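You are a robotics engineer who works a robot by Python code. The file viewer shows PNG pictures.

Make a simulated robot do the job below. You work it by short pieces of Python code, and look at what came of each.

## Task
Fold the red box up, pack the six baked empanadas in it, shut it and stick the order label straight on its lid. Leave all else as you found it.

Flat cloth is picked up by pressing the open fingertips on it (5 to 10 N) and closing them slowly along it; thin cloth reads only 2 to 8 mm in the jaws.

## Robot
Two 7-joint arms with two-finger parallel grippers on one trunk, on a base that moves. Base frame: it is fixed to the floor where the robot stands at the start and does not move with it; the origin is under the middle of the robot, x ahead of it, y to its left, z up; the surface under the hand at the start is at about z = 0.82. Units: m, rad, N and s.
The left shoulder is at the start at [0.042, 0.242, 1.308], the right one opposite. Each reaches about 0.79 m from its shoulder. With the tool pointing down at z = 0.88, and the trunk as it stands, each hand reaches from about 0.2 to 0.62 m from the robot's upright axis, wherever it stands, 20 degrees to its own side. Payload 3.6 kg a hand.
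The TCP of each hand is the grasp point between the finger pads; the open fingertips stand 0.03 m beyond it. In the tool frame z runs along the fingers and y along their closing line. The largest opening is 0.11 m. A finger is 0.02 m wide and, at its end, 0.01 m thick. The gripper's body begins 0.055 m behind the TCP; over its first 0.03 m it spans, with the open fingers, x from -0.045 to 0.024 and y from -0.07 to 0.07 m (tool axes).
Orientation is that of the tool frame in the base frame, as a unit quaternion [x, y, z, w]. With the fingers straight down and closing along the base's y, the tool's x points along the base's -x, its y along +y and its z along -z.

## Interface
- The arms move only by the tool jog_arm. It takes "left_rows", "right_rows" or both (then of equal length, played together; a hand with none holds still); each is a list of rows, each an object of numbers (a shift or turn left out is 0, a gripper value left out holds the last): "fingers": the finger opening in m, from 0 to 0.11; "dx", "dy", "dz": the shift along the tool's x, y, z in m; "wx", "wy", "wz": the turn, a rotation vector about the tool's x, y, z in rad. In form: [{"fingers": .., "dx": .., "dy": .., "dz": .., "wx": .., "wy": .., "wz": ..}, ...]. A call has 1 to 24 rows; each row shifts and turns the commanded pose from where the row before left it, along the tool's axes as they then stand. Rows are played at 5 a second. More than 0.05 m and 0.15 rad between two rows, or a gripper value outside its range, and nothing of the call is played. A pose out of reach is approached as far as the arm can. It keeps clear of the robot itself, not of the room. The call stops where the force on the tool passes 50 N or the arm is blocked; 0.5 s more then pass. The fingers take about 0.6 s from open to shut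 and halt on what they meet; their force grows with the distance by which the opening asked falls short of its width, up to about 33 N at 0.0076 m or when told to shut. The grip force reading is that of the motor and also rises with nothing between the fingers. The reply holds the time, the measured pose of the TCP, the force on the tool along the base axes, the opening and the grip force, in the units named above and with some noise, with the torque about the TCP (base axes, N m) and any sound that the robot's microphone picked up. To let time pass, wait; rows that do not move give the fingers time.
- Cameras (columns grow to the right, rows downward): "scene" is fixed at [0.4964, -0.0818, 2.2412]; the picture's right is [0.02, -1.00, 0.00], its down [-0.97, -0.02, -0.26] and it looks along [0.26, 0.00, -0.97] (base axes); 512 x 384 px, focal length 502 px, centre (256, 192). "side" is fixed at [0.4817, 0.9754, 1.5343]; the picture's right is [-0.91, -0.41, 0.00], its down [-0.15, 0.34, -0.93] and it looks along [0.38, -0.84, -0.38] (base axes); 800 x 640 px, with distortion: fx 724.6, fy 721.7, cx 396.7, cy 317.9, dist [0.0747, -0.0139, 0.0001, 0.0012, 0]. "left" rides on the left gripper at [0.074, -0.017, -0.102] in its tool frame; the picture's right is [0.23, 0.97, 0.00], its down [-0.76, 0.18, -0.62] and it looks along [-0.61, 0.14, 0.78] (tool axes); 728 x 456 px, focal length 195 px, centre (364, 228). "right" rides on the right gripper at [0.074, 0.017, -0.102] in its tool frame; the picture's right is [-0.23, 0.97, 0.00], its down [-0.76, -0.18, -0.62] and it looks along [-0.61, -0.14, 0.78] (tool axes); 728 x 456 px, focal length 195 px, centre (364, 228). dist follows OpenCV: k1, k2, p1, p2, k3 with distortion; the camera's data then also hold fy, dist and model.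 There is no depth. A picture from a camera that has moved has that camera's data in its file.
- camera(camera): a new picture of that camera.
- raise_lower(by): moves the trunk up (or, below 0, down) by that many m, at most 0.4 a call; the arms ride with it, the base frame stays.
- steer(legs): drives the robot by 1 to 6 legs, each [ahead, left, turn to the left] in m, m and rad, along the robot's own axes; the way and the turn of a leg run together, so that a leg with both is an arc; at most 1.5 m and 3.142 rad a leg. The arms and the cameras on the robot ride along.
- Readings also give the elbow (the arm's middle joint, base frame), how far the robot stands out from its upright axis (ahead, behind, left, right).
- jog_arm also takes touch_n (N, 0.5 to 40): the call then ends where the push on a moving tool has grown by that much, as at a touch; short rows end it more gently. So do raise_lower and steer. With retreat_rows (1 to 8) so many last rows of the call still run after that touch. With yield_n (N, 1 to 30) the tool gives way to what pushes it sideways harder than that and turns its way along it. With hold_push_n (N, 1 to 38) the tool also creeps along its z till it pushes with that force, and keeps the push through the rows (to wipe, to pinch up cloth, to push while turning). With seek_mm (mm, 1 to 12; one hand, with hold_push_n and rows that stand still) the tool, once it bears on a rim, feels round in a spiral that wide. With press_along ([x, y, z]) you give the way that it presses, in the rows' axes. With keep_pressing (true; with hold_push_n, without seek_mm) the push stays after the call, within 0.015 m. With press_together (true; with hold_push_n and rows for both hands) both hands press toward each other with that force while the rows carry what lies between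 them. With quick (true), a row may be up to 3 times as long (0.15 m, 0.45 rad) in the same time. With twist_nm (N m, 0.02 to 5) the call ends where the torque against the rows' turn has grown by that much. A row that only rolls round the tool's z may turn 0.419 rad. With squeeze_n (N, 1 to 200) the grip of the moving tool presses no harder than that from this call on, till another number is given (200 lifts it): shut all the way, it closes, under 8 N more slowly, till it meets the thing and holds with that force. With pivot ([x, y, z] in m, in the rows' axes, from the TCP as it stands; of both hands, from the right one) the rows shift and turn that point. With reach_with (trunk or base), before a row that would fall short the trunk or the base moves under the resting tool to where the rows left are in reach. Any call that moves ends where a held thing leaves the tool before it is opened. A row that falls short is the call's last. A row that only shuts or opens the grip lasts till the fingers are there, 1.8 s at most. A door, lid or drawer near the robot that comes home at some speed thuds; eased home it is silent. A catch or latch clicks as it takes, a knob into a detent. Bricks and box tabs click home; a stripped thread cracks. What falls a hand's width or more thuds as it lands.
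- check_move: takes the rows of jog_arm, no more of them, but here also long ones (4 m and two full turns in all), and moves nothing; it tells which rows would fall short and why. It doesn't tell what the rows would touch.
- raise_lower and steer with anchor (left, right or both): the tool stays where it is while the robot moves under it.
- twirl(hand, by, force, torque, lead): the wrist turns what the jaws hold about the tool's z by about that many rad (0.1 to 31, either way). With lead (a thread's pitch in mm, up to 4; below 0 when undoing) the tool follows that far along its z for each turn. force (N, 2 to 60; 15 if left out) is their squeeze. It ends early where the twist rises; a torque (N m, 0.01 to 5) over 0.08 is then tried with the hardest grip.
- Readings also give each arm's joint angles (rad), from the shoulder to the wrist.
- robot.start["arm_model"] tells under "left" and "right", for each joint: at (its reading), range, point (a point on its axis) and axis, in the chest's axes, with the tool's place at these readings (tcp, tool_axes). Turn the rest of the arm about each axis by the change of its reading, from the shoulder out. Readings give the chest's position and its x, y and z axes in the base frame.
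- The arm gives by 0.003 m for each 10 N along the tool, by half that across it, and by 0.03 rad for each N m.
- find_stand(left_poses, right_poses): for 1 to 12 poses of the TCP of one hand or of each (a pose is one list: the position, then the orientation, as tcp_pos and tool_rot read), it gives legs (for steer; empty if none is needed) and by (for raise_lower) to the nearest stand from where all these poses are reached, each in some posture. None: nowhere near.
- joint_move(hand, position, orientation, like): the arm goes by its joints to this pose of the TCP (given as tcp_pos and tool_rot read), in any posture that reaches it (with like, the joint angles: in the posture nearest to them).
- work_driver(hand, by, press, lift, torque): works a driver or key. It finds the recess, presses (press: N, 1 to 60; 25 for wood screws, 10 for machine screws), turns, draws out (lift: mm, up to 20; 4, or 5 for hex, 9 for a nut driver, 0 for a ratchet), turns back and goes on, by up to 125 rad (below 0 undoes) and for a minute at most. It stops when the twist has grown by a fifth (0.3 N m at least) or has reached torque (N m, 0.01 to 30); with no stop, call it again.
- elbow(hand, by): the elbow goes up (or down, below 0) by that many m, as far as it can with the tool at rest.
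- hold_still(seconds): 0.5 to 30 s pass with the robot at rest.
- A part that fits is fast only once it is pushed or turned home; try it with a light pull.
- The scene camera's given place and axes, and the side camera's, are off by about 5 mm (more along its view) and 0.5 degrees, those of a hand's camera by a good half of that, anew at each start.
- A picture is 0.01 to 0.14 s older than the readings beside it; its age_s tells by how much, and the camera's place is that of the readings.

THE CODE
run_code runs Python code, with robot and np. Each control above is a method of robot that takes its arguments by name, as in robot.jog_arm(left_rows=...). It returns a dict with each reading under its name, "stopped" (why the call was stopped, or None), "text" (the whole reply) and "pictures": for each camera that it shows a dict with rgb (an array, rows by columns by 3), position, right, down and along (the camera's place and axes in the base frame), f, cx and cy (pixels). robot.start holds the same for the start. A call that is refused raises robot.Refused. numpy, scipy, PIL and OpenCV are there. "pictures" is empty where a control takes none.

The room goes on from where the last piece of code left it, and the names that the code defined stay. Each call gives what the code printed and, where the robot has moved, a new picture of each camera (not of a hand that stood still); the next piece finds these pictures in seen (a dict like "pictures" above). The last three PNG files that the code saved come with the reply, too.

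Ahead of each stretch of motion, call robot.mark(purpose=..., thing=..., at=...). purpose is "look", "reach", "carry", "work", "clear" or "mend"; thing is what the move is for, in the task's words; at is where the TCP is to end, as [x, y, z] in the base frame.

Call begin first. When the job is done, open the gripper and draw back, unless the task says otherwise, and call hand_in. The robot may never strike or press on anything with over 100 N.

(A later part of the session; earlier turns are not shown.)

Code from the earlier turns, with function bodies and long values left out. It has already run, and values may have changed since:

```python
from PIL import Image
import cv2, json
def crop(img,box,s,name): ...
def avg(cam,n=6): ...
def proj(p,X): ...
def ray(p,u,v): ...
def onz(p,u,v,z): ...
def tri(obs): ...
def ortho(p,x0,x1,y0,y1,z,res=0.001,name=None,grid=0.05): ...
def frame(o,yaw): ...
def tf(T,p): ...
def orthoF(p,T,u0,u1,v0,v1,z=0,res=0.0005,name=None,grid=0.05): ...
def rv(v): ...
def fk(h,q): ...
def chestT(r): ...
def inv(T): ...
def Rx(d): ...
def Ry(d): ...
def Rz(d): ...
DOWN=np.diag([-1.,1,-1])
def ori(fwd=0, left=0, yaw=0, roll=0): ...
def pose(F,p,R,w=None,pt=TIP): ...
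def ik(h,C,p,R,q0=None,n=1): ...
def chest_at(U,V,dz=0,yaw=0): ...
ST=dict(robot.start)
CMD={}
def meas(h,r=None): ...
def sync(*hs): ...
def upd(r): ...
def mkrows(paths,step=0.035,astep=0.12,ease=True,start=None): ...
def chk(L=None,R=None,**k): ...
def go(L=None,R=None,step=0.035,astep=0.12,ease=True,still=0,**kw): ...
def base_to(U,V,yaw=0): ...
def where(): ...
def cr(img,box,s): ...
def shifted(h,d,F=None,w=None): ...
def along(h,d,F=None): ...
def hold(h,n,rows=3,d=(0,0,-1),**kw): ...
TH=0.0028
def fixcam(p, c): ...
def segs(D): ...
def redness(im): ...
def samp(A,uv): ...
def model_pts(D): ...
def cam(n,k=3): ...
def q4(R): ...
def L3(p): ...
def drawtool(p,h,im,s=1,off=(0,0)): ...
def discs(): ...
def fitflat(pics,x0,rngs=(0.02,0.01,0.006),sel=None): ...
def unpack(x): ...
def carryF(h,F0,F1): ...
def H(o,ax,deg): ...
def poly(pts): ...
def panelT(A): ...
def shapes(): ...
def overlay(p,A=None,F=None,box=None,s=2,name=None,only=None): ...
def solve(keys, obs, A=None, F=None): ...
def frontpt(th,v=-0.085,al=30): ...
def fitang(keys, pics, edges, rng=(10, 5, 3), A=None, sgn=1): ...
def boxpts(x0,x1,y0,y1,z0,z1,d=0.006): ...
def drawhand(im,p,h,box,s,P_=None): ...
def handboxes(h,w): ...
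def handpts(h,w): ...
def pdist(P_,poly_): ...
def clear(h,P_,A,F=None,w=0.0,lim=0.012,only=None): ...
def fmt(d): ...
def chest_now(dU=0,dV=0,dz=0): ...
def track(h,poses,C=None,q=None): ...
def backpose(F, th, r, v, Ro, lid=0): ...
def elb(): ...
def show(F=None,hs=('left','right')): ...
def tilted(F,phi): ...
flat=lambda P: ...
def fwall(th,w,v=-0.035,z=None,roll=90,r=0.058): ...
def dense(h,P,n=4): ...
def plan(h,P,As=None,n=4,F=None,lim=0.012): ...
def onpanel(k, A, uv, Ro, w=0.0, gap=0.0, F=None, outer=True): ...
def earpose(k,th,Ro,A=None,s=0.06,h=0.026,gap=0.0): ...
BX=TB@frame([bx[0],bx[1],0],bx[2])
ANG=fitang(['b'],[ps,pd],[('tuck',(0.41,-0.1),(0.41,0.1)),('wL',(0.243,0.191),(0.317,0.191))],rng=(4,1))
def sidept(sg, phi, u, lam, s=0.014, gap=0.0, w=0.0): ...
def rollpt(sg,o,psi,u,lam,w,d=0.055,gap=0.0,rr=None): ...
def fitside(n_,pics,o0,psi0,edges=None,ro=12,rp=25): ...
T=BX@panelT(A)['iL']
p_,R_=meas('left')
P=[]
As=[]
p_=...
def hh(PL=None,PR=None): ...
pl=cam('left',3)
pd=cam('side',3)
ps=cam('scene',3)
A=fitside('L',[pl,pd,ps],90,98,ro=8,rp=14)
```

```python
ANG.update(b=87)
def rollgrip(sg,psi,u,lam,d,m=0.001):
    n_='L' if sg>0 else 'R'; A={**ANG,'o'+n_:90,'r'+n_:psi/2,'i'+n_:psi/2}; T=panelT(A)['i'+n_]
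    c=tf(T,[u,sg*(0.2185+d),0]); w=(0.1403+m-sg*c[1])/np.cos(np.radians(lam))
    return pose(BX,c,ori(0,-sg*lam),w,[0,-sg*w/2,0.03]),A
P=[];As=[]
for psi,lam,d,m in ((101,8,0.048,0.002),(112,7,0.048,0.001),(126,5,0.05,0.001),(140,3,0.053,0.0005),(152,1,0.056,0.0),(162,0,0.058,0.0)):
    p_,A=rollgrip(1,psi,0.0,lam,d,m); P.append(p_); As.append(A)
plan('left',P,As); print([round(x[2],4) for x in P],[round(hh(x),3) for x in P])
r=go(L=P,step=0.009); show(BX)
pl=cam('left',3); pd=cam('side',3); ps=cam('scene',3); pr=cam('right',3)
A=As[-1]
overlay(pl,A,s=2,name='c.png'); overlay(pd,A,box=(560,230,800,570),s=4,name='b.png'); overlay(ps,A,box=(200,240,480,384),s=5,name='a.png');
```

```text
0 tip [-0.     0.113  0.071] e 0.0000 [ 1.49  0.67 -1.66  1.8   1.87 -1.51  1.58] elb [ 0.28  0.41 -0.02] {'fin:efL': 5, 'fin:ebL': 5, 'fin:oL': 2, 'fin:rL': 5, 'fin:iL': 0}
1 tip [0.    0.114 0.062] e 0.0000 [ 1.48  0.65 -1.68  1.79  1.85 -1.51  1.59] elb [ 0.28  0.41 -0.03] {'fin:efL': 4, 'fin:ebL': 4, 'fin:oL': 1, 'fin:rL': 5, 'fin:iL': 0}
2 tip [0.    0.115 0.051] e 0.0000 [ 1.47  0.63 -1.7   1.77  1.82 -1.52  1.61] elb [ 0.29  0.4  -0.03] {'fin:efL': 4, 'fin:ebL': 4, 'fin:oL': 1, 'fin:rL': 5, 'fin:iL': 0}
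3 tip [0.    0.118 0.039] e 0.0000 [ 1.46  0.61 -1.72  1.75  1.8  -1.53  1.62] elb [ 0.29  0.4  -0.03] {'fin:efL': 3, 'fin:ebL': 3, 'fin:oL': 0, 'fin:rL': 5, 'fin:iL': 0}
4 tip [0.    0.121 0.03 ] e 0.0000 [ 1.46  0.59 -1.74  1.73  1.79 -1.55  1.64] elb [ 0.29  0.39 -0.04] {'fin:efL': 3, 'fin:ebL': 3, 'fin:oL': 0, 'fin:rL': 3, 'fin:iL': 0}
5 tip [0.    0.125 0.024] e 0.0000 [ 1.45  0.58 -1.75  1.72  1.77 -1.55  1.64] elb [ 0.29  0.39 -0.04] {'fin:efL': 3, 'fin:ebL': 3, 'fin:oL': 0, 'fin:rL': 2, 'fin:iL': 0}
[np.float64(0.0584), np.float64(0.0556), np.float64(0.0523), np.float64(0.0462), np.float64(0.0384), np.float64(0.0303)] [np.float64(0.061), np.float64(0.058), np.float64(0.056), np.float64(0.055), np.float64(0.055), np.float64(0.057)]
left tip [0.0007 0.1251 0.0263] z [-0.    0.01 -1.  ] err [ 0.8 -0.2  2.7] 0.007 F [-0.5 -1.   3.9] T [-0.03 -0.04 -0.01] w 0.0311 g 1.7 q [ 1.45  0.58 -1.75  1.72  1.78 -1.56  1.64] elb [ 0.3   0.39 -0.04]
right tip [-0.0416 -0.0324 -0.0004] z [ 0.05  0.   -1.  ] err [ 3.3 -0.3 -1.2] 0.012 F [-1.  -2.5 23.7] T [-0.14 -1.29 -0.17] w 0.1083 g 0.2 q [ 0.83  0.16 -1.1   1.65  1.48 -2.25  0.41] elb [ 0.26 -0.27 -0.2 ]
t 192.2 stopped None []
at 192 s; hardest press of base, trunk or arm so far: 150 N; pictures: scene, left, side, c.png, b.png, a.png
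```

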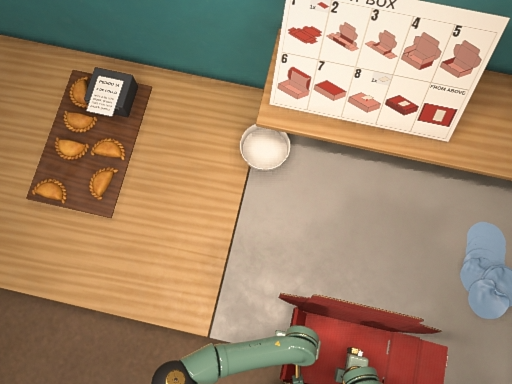

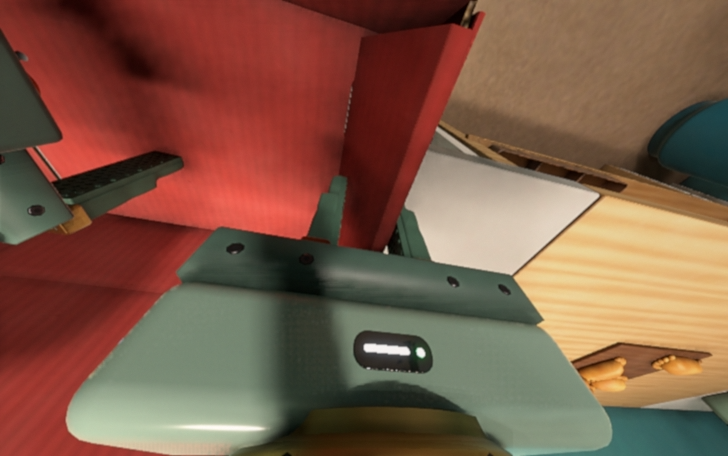

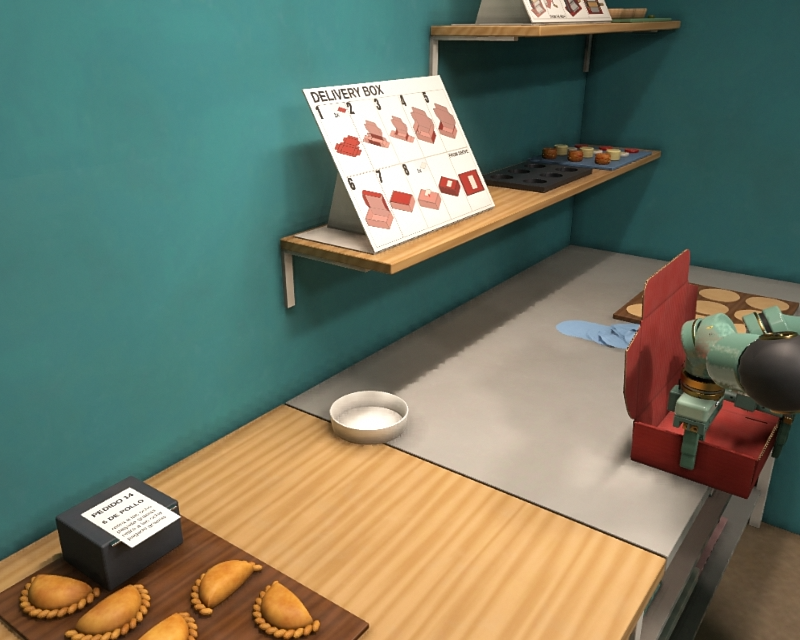

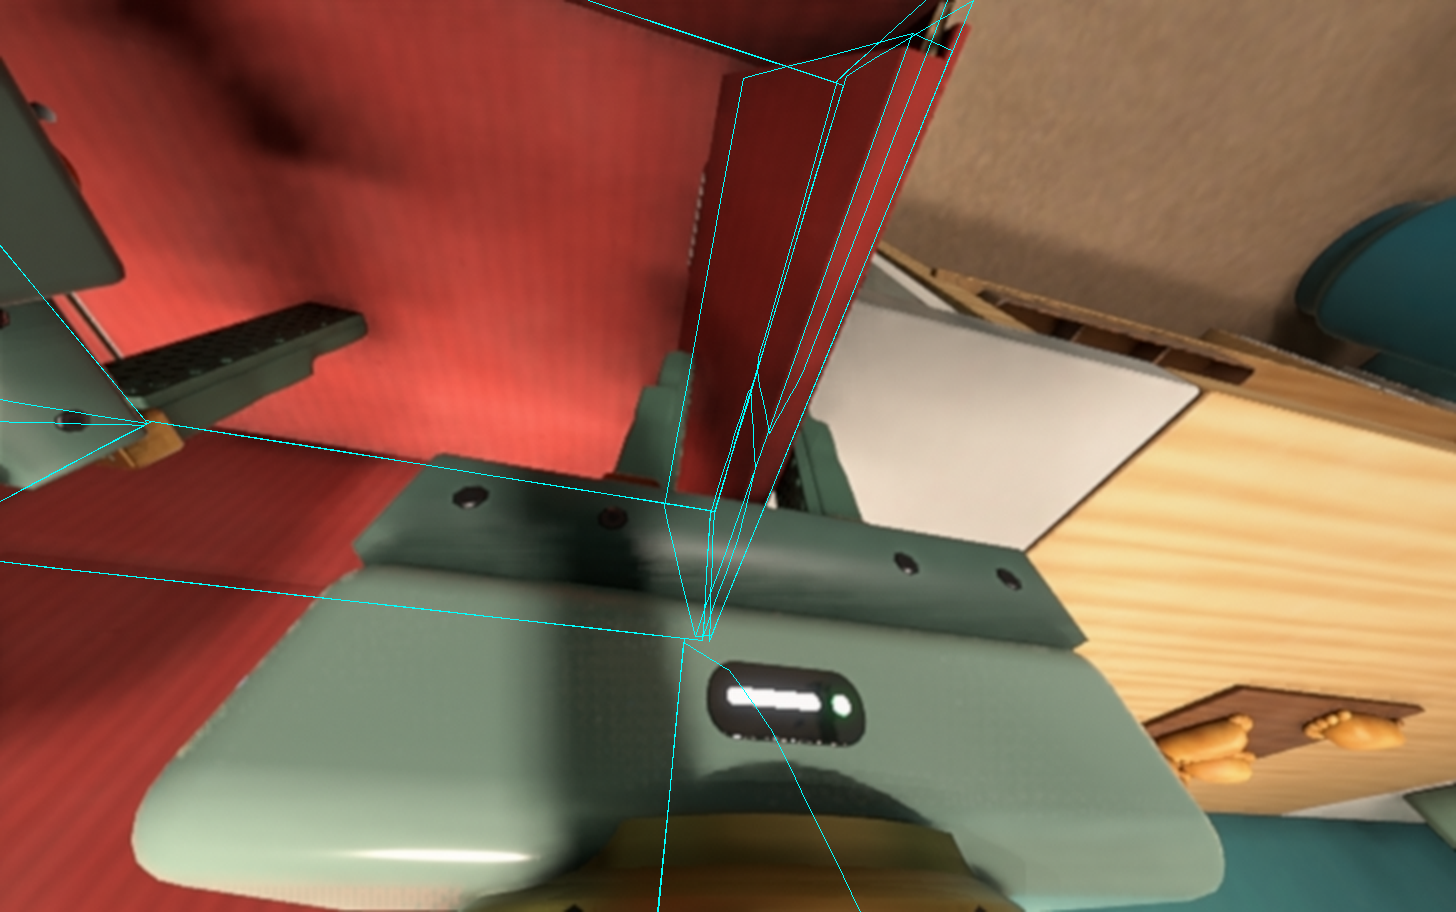

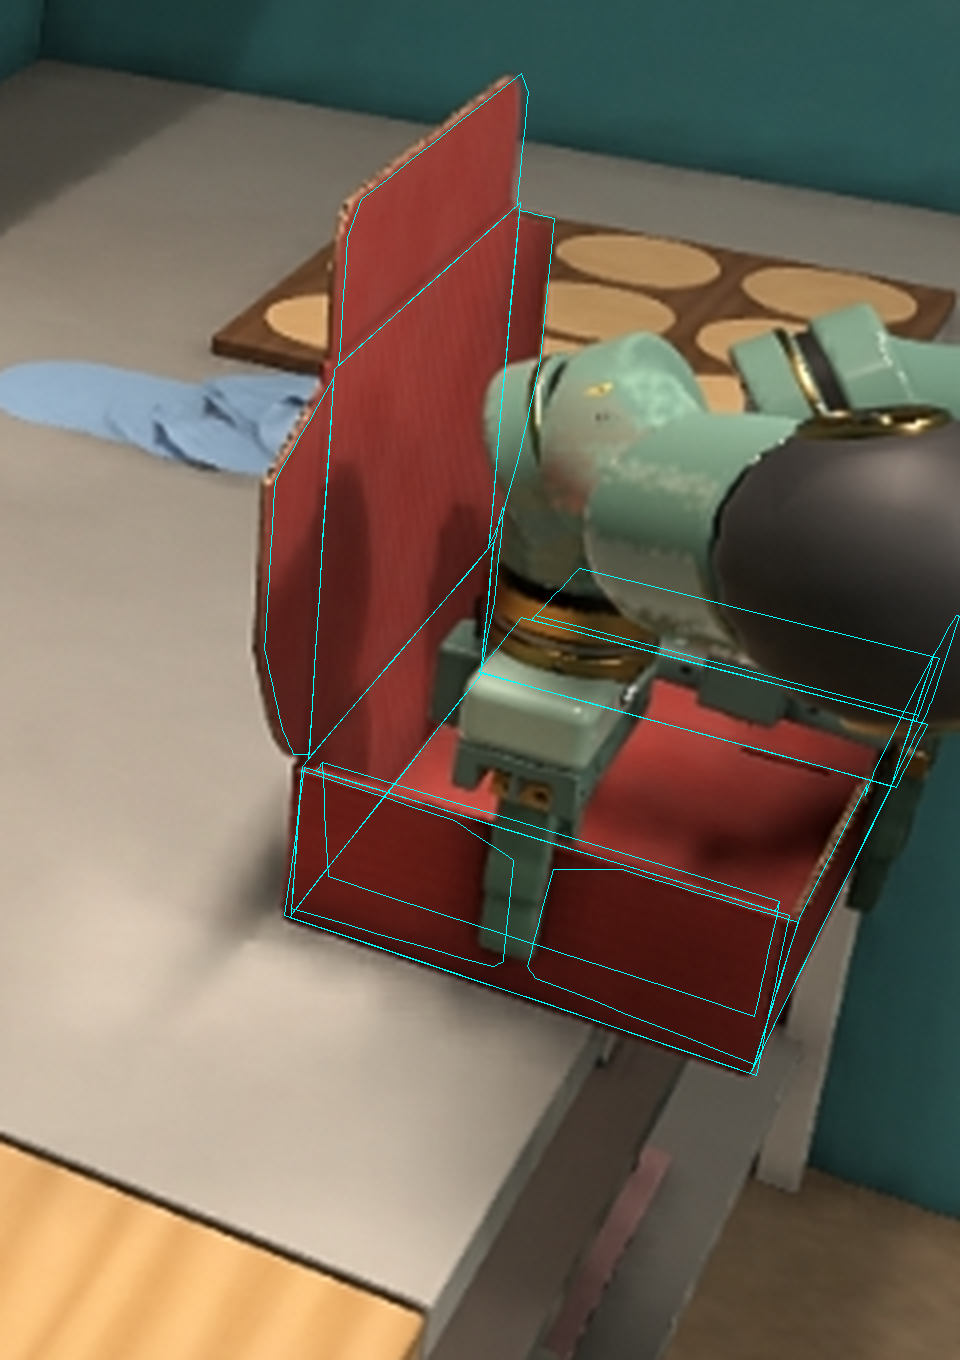

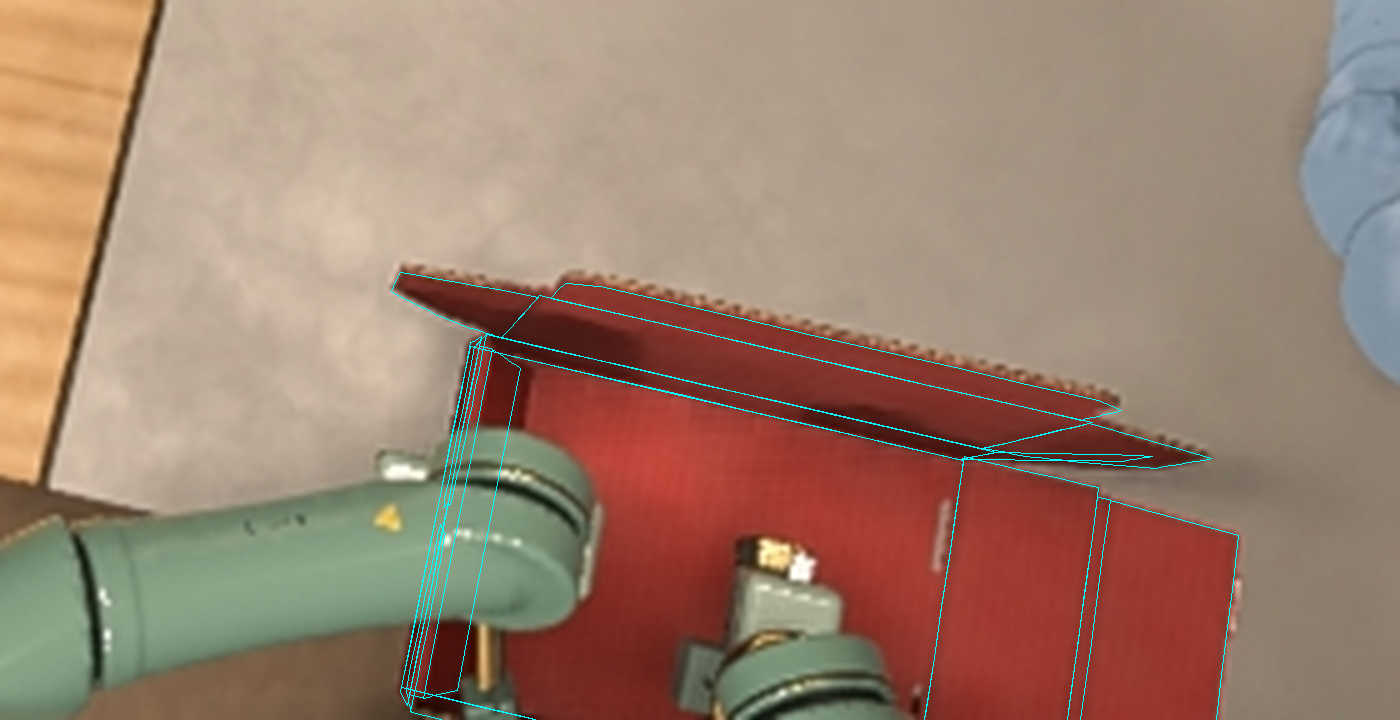

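```python
P=[pose(BX,[0,0.1403-0.011,0.021],DOWN,0.022),pose(BX,[0,0.1403-0.008,0.019],DOWN,0.016),pose(BX,[0,0.134,0.018],DOWN,0.011),pose(BX,[0,0.134,0.018],DOWN,0.007)]
robot.mark(purpose='work',thing='left inner wall and its tabs',at=[float(x) for x in P[-1][0]])
r=go(L=P,step=0.004,still=3); show(BX); print(r['text'])
pl=cam('left',3); pr=cam('right',3); ps=cam('scene',3)
A={**ANG,'oL':90,'rL':90,'iL':90}
Image.fromarray(cr(pl['rgb'],(250,0,560,260),4)).save('c.png'); overlay(ps,A,box=(200,240,480,384),s=5,name='a.png');
```

```text
left tip [0.0012 0.1296 0.0249] z [ 0.   -0.03 -1.  ] err [ 1.2 -3.7  6.9] 0.026 F [ 0.1 -2.8 17.7] T [-0.73 -0.03  0.03] w 0.02 g 31.1 q [ 1.44  0.62 -1.73  1.72  1.77 -1.52  1.6 ] elb [ 0.29  0.4  -0.04]
right tip [-0.0417 -0.0325 -0.0006] z [ 0.05  0.   -1.  ] err [ 3.2 -0.3 -1.4] 0.013 F [-1.8 -1.8 24.9] T [-0.14 -1.36 -0.18] w 0.1083 g 0.3 q [ 0.83  0.16 -1.1   1.64  1.48 -2.25  0.4 ] elb [ 0.26 -0.26 -0.2 ]
t 193.6 stopped None []
t: 193.6
left_tcp_pos: [0.4658, -0.1755, 0.8749]
left_tool_rot: [0.105, 0.994, -0.013, -0.001]
left_ft_force: [-0.5, -2.8, 17.7]
left_mean force: [-1.78, -2.91, 17.52]
left_ft_torque: [-0.72, 0.12, 0.03]
left_width: 0.02
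left_gripper_force: 31.1
left_joint angles: [1.436, 0.618, -1.73, 1.724, 1.77, -1.524, 1.599]
left_elbow: [0.3854, 0.0985, 1.1469]
right_tcp_pos: [0.3886, -0.3257, 0.8494]
right_tool_rot: [-0.623, 0.782, -0.018, 0.017]
right_ft_force: [-2.1, -1.4, 24.9]
right_mean force: [-1.9, -1.02, 24.27]
right_still pressing with: 24
right_ft_torque: [-0.42, -1.3, -0.18]
right_width: 0.1083
right_gripper_force: 0.3
right_joint angles: [0.831, 0.159, -1.105, 1.644, 1.478, -2.246, 0.405]
right_elbow: [0.2018, -0.5448, 0.9925]
left joints allow a turn about the tool's z of: [4.538, -1.396]
trunk travel left (down, up): [-0.334, 0.429]
robot x, y, heading: [-0.014, -0.2289, -0.21]
stands out: [0.512, 0.282, 0.466, 0.331]
chest position: [0.0246, -0.2385, 1.2207]
chest axes: [[0.9717, -0.2057, -0.1161], [0.2071, 0.9783, 0.0007], [0.1134, -0.0247, 0.9932]]
hardest press of base, trunk or arm so far: 150 N
stops so far: 1
at 194 s; hardest press of base, trunk or arm so far: 150 N; pictures: scene, left, side, c.png, a.png
```

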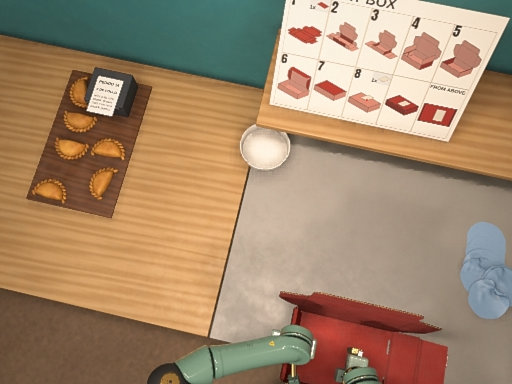

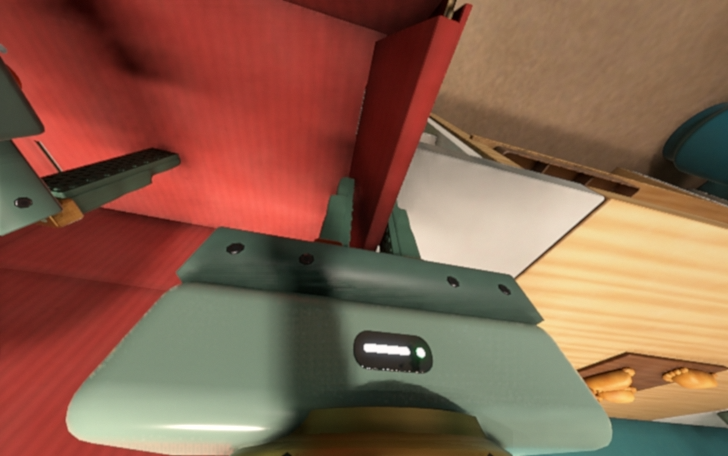

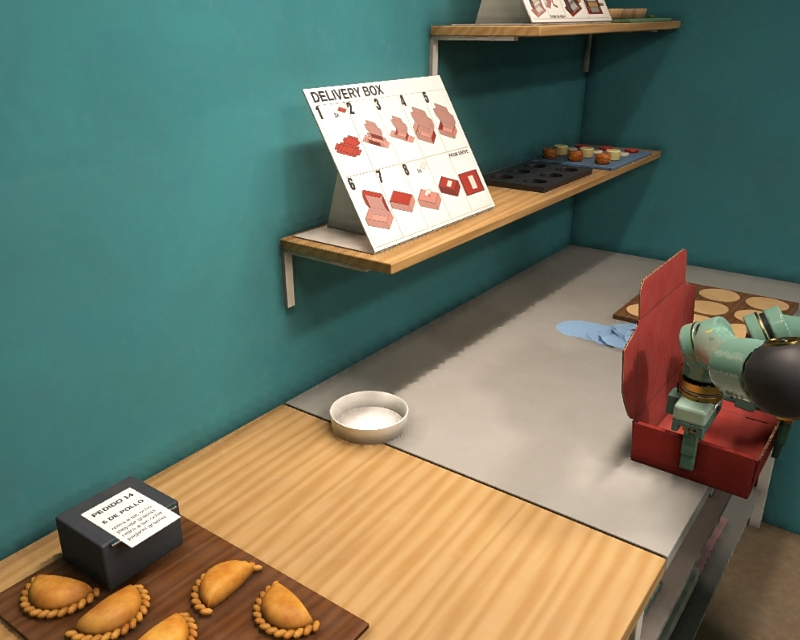

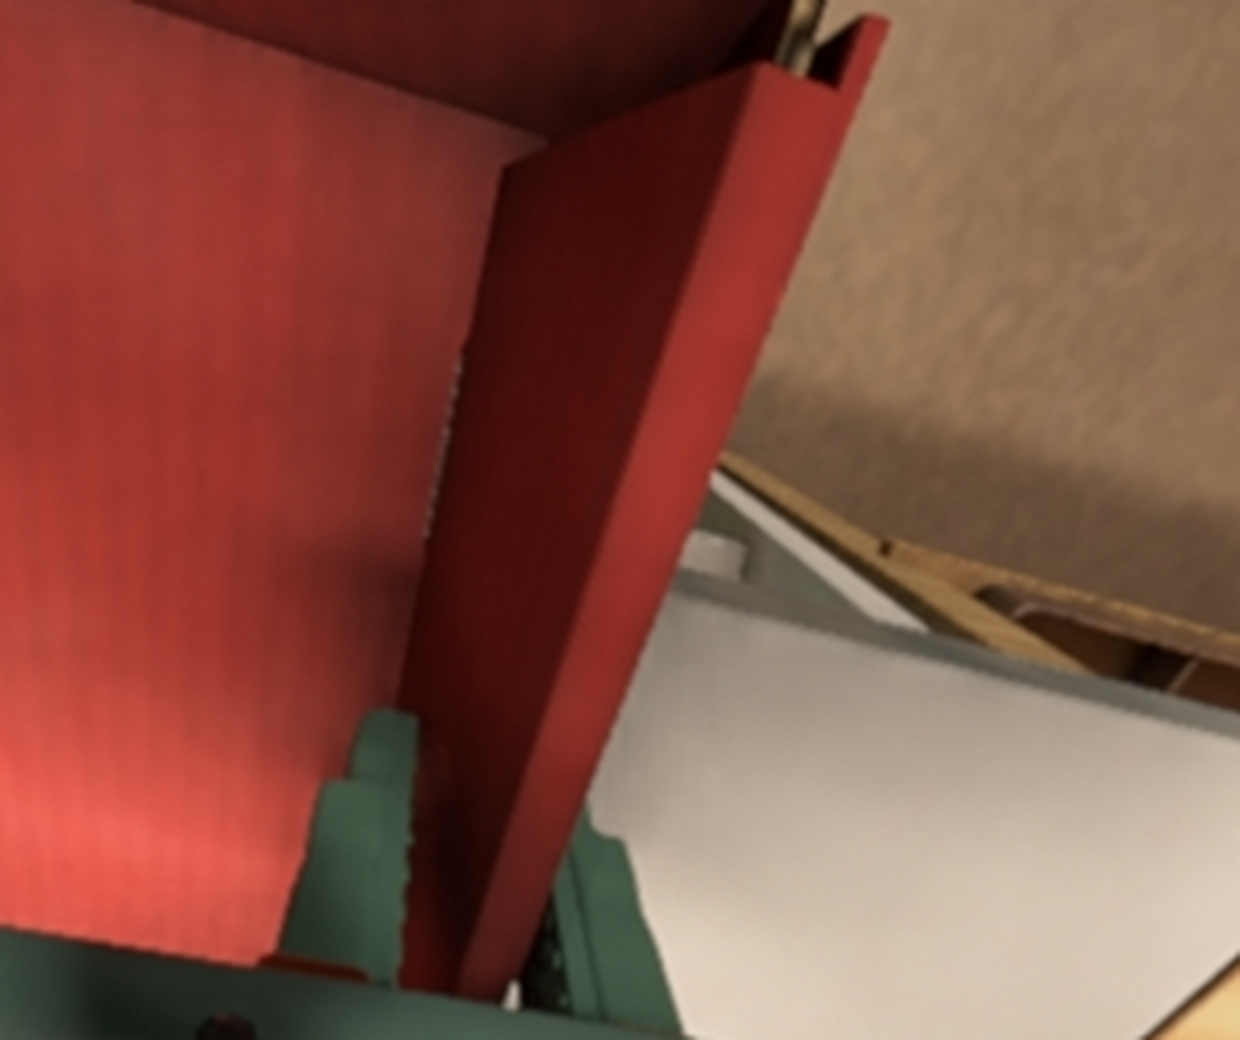

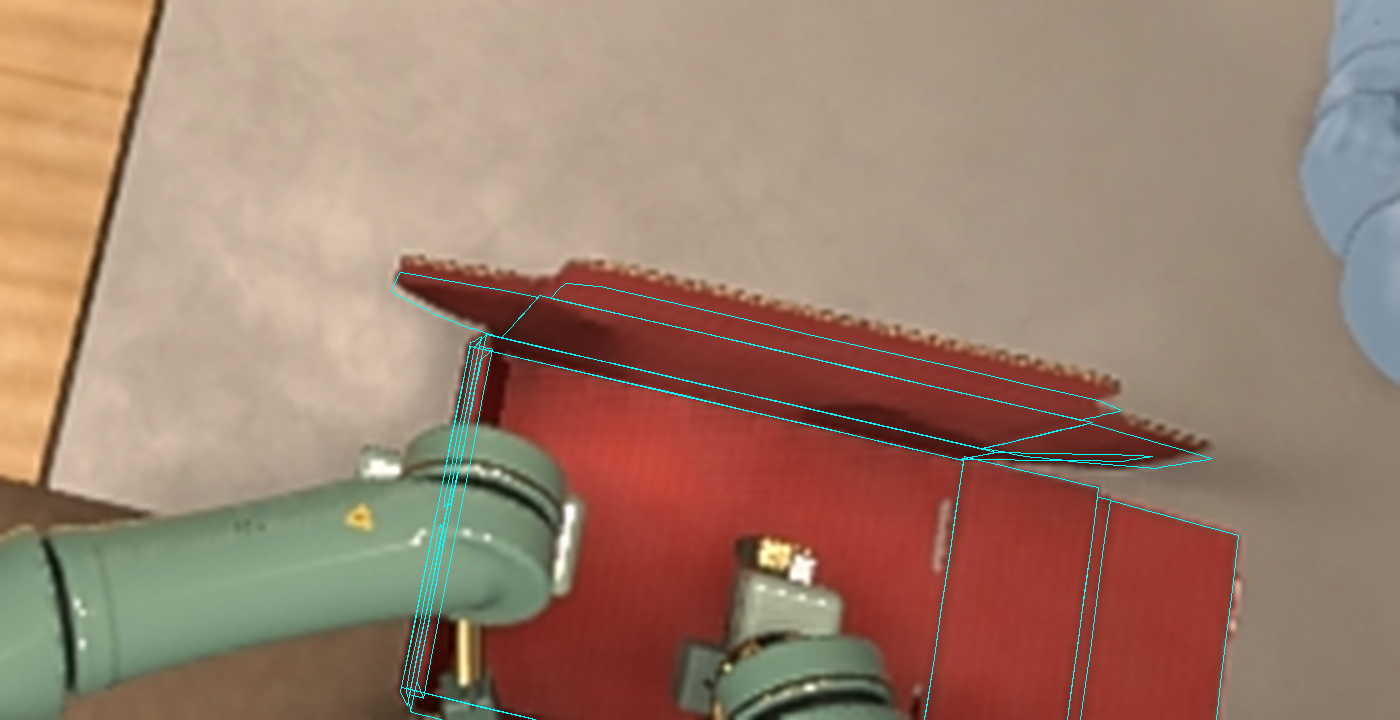

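```python
P=[pose(BX,[0,0.1335,0.028],DOWN,0.007)]
r=go(L=P,step=0.004,still=3); show(BX)
pl=cam('left',3)
Image.fromarray(cr(pl['rgb'],(250,0,560,260),4)).save('c.png')
```

```text
left tip [0.0007 0.1341 0.0269] z [ 0.  0. -1.] err [ 0.7  0.6 -1.1] 0.001 F [ 2.9  3.1 -3.5] T [-0.14  0.01 -0.02] w 0.0102 g 13.7 q [ 1.45  0.61 -1.74  1.74  1.78 -1.55  1.62] elb [ 0.29  0.4  -0.04]
right tip [-0.0416 -0.0325 -0.0005] z [ 0.05  0.   -1.  ] err [ 3.3 -0.3 -1.3] 0.012 F [-3.5 -3.  23.6] T [-0.2  -1.44 -0.14] w 0.1082 g 0.2 q [ 0.83  0.16 -1.11  1.65  1.48 -2.25  0.41] elb [ 0.26 -0.26 -0.2 ]
t 195.3 stopped None []
at 195 s; hardest press of base, trunk or arm so far: 150 N; pictures: scene, left, side, c.png
```

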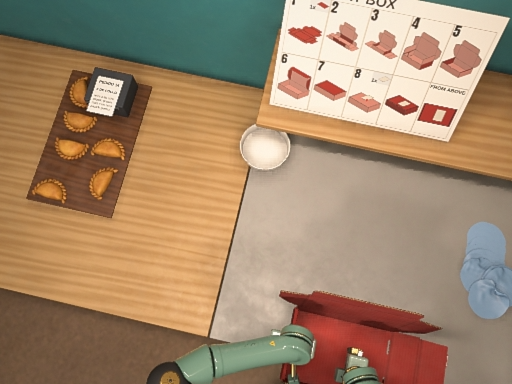

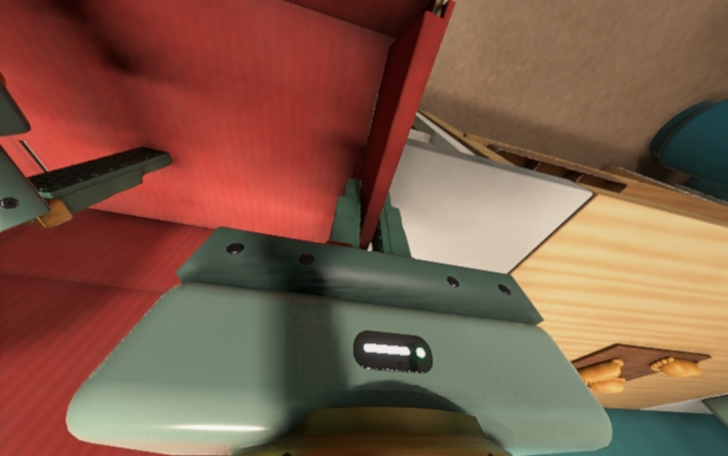

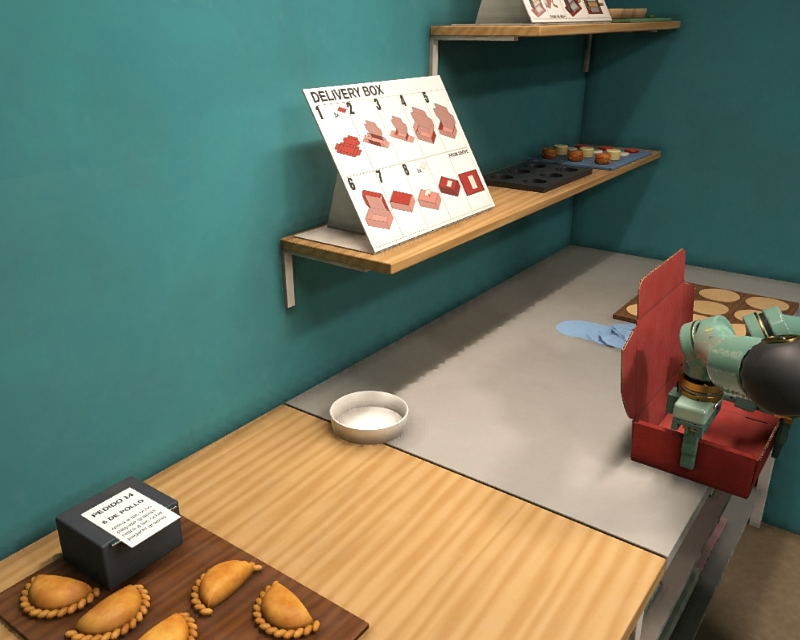

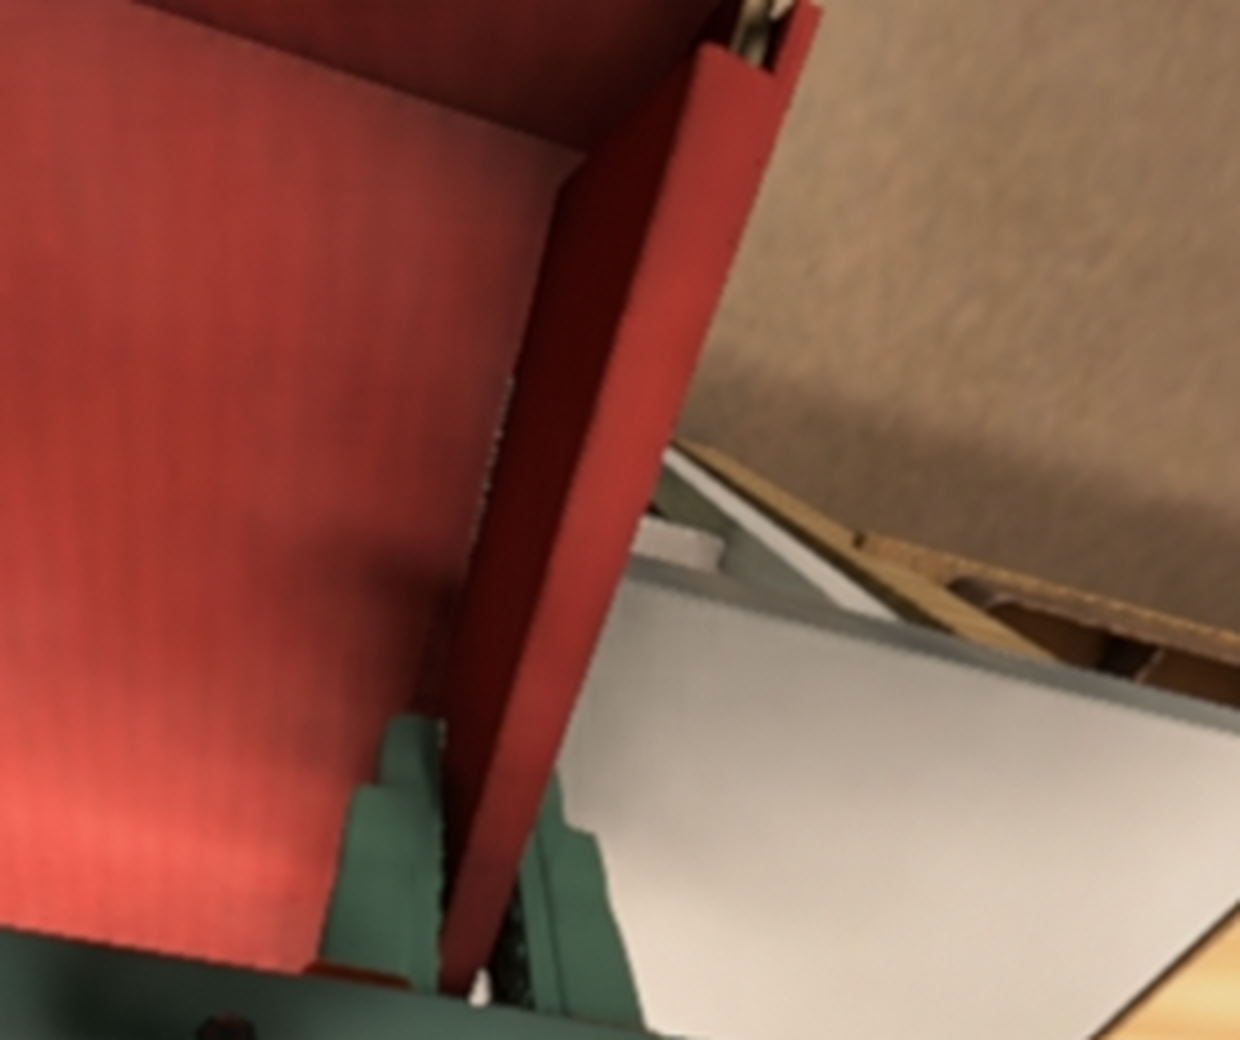

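```python
P=[pose(BX,[0,0.134,0.015],DOWN,None)]
r=go(L=P,step=0.003,still=2); show(BX)
pl=cam('left',3)
Image.fromarray(cr(pl['rgb'],(250,0,560,260),4)).save('c.png')
```

```text
left tip [0.0018 0.1349 0.0207] z [ 0.  0. -1.] err [1.7 0.8 5.7] 0.004 F [-0.4  6.4 16.9] T [-0.1  -0.02 -0.02] w 0.0099 g 13.0 q [ 1.44  0.61 -1.74  1.72  1.76 -1.54  1.62] elb [ 0.29  0.4  -0.04]
right tip [-0.0418 -0.0326 -0.0005] z [ 0.05  0.   -1.  ] err [ 3.1 -0.4 -1.3] 0.012 F [-1.2 -2.9 22.8] T [-0.12 -1.32 -0.16] w 0.1082 g 1.4 q [ 0.83  0.16 -1.1   1.65  1.48 -2.25  0.41] elb [ 0.26 -0.26 -0.2 ]
t 197.0 stopped None []
at 197 s; hardest press of base, trunk or arm so far: 150 N; pictures: scene, left, side, c.png
```

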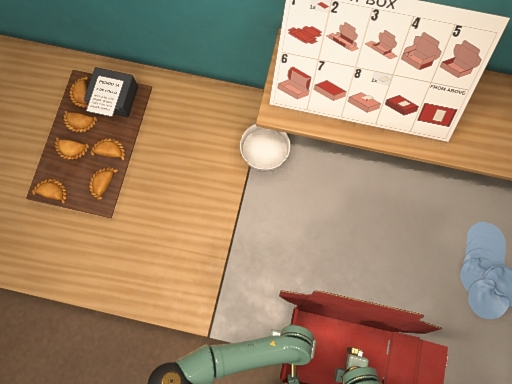

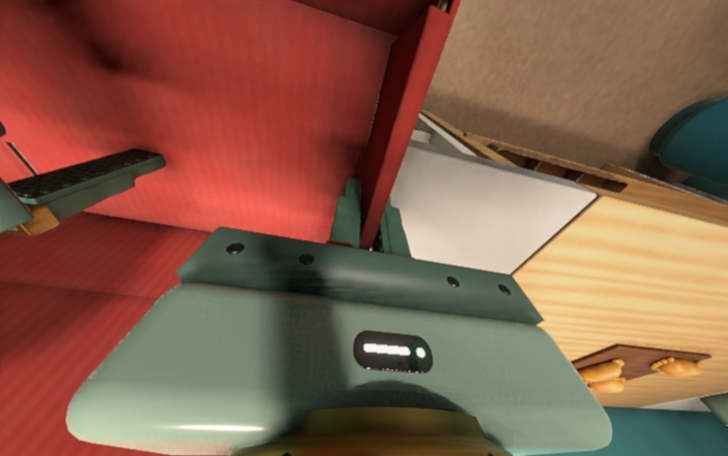

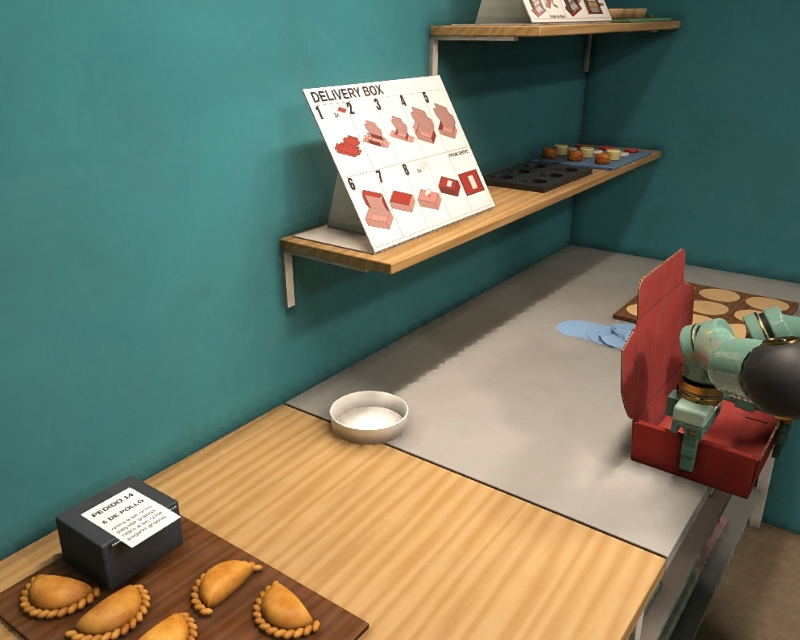

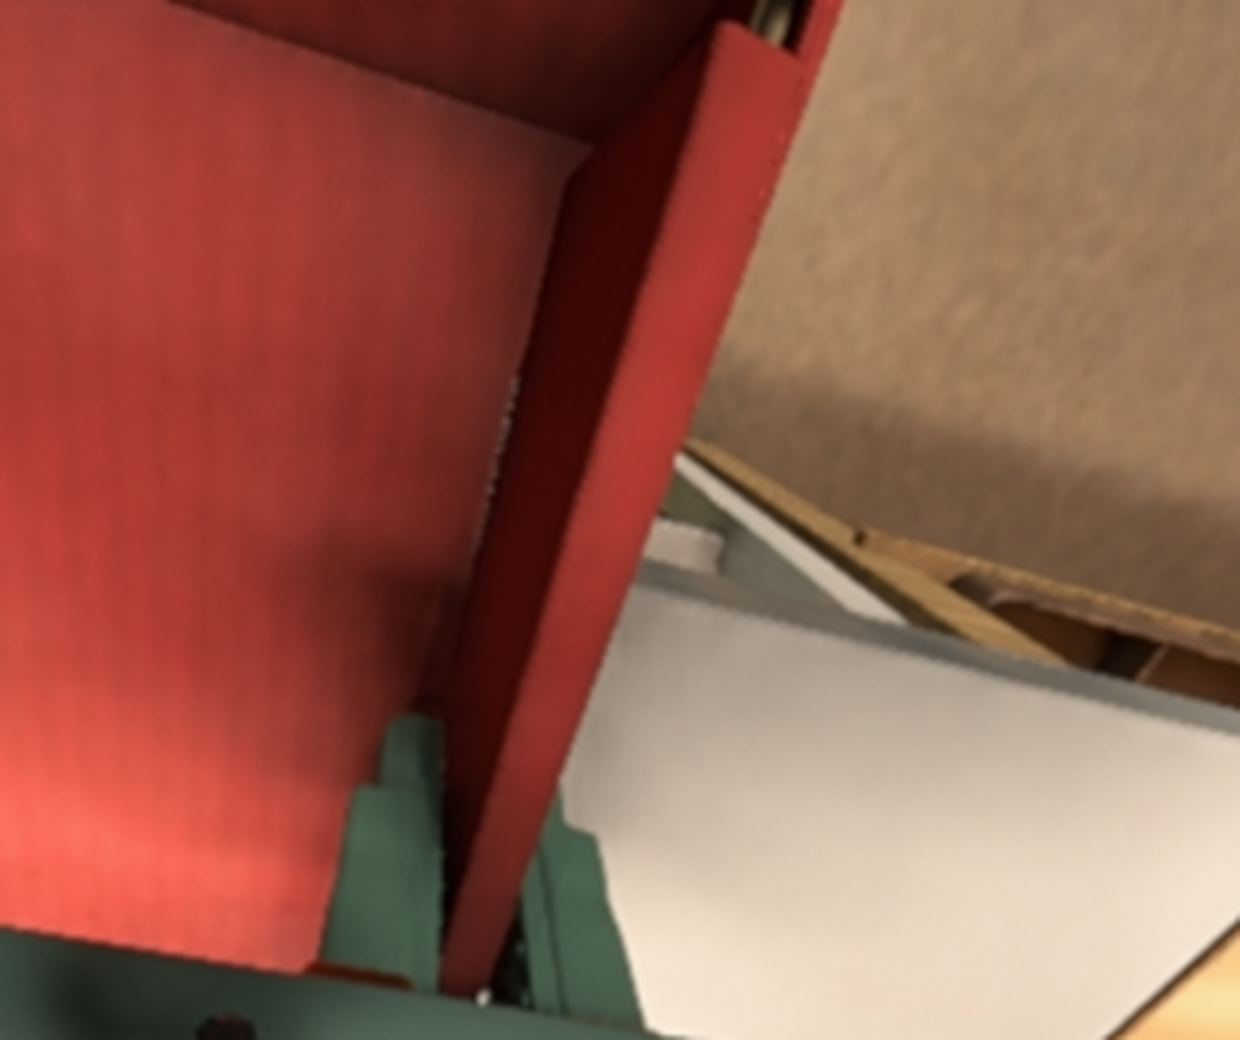

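```python
pr=cam('right',8); pl=cam('left',10)
a=orthoF(pr,BX,-0.03,0.1,-0.16,-0.11,z=TH,res=0.000125,grid=0.005)
b=orthoF(pl,BX,-0.1,0.03,0.11,0.16,z=TH,res=0.000125,grid=0.005)
b=np.clip((b/255.)**0.6*255,0,255).astype(np.uint8)
Image.fromarray(np.hstack([b,a])).save('a.png')
c=cr(pl['rgb'],(340,20,430,200),8); Image.fromarray(np.clip((c/255.)**0.55*255,0,255).astype(np.uint8)).save('b.png')
print(np.round(tf(inv(BX),pl['position']),4),np.round(tf(inv(BX),pr['position']),4))
```

```text
[-0.0709  0.1189  0.1542] [-0.0667 -0.1003  0.12  ]
at 197 s; hardest press of base, trunk or arm so far: 150 N; pictures: a.png, b.png
```

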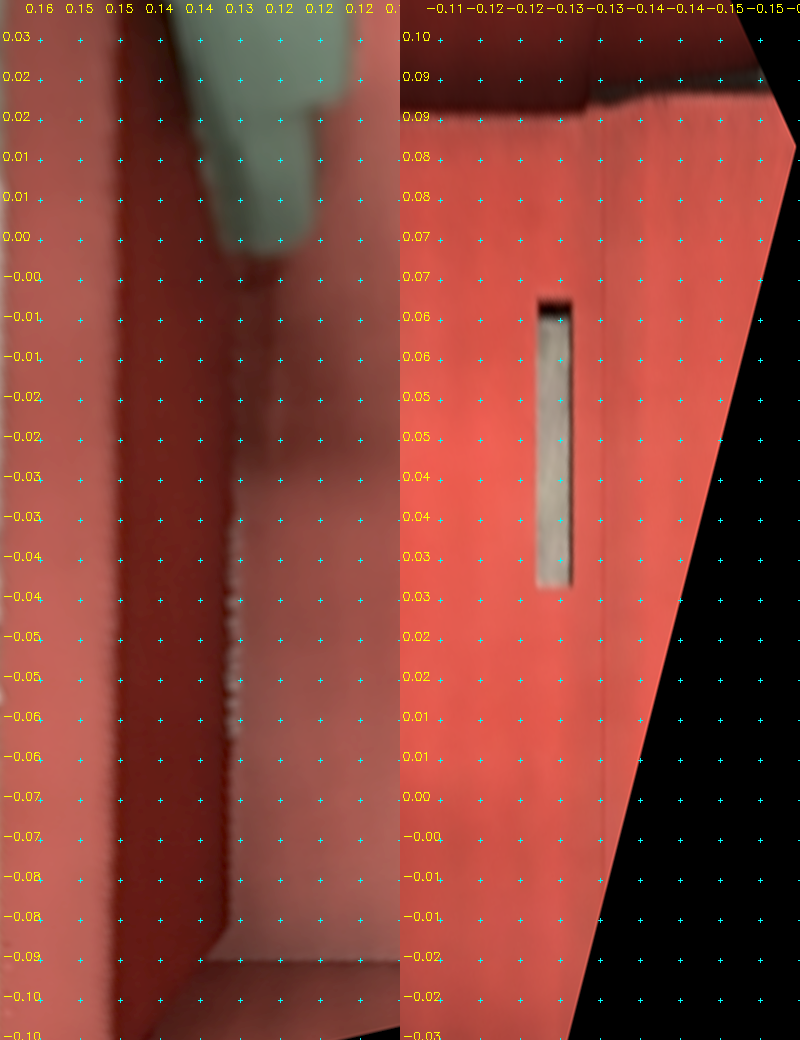

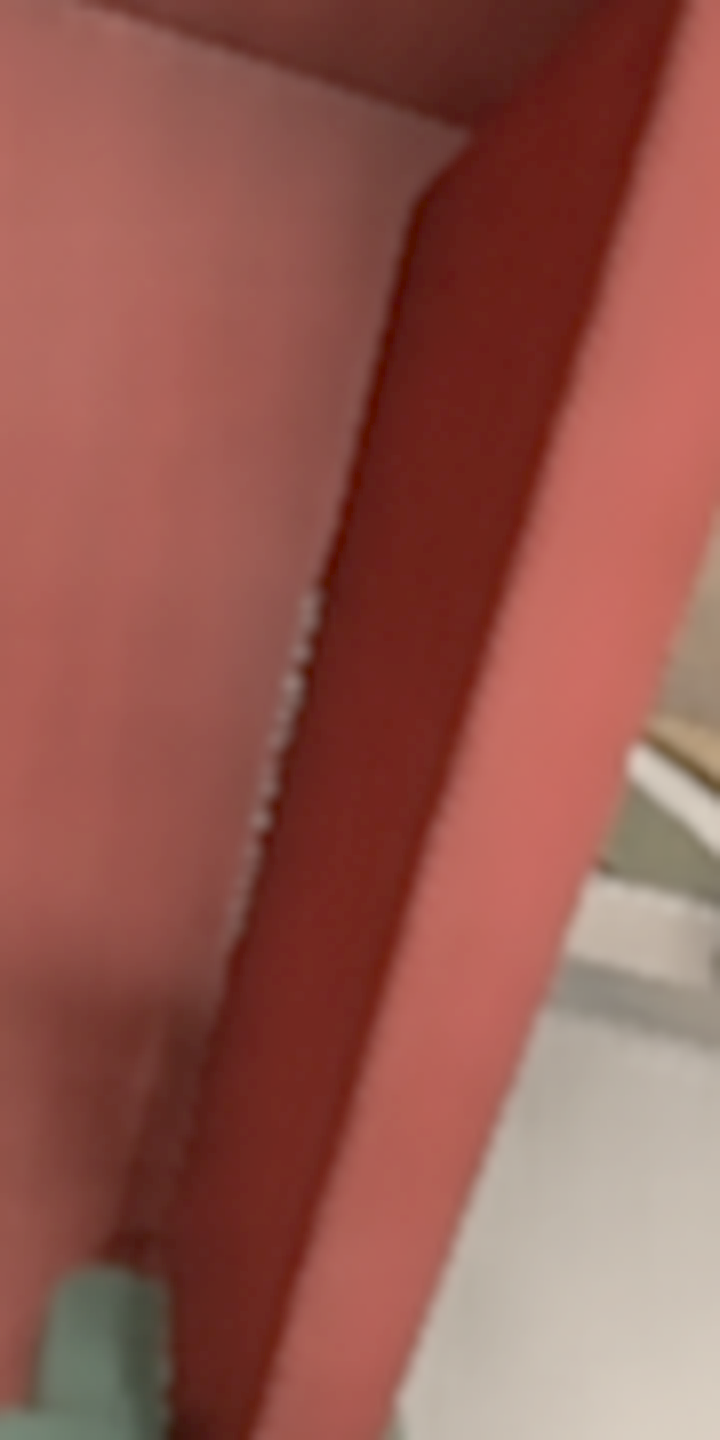

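```python
Rt=ori(0,1.6)
P=[pose(BX,[0.001,0.1365,0.023],Rt,0.004)]
r=go(L=P,step=0.004,still=2); show(BX,['left'])
P=[pose(BX,[0.001,0.1365,0.010],Rt,None)]
r=go(L=P,step=0.003,still=2); show(BX)
pl=cam('left',6)
c=cr(pl['rgb'],(320,0,470,210),6); Image.fromarray(np.clip((c/255.)**0.55*255,0,255).astype(np.uint8)).save('b.png')
```

```text
left tip [0.0022 0.1347 0.0214] z [ 0.    0.01 -1.  ] err [ 1.2 -1.3 -1.6] 0.016 F [-2.2  0.6 -0.2] T [-0.5  -0.09 -0.06] w 0.0094 g 19.2 q [ 1.44  0.61 -1.75  1.72  1.76 -1.55  1.62] elb [ 0.29  0.4  -0.04]
t 198.3 stopped None []
left tip [0.0015 0.1351 0.0202] z [ 0.01  0.01 -1.  ] err [ 0.3 -0.9 10.2] 0.017 F [-1.4  4.2 22.7] T [-0.39  0.07 -0.03] w 0.0094 g 20.1 q [ 1.44  0.6  -1.75  1.71  1.76 -1.55  1.62] elb [ 0.29  0.4  -0.04]
right tip [-0.0413 -0.0323 -0.0007] z [ 0.05  0.   -1.  ] err [ 3.5 -0.2 -1.5] 0.016 F [ 0.4 -0.6 24.6] T [-0.11 -1.4  -0.2 ] w 0.1082 g 1.1 q [ 0.83  0.16 -1.1   1.64  1.48 -2.24  0.4 ] elb [ 0.26 -0.26 -0.2 ]
t 200.0 stopped None []
at 200 s; hardest press of base, trunk or arm so far: 150 N; pictures: scene, side, b.png
```

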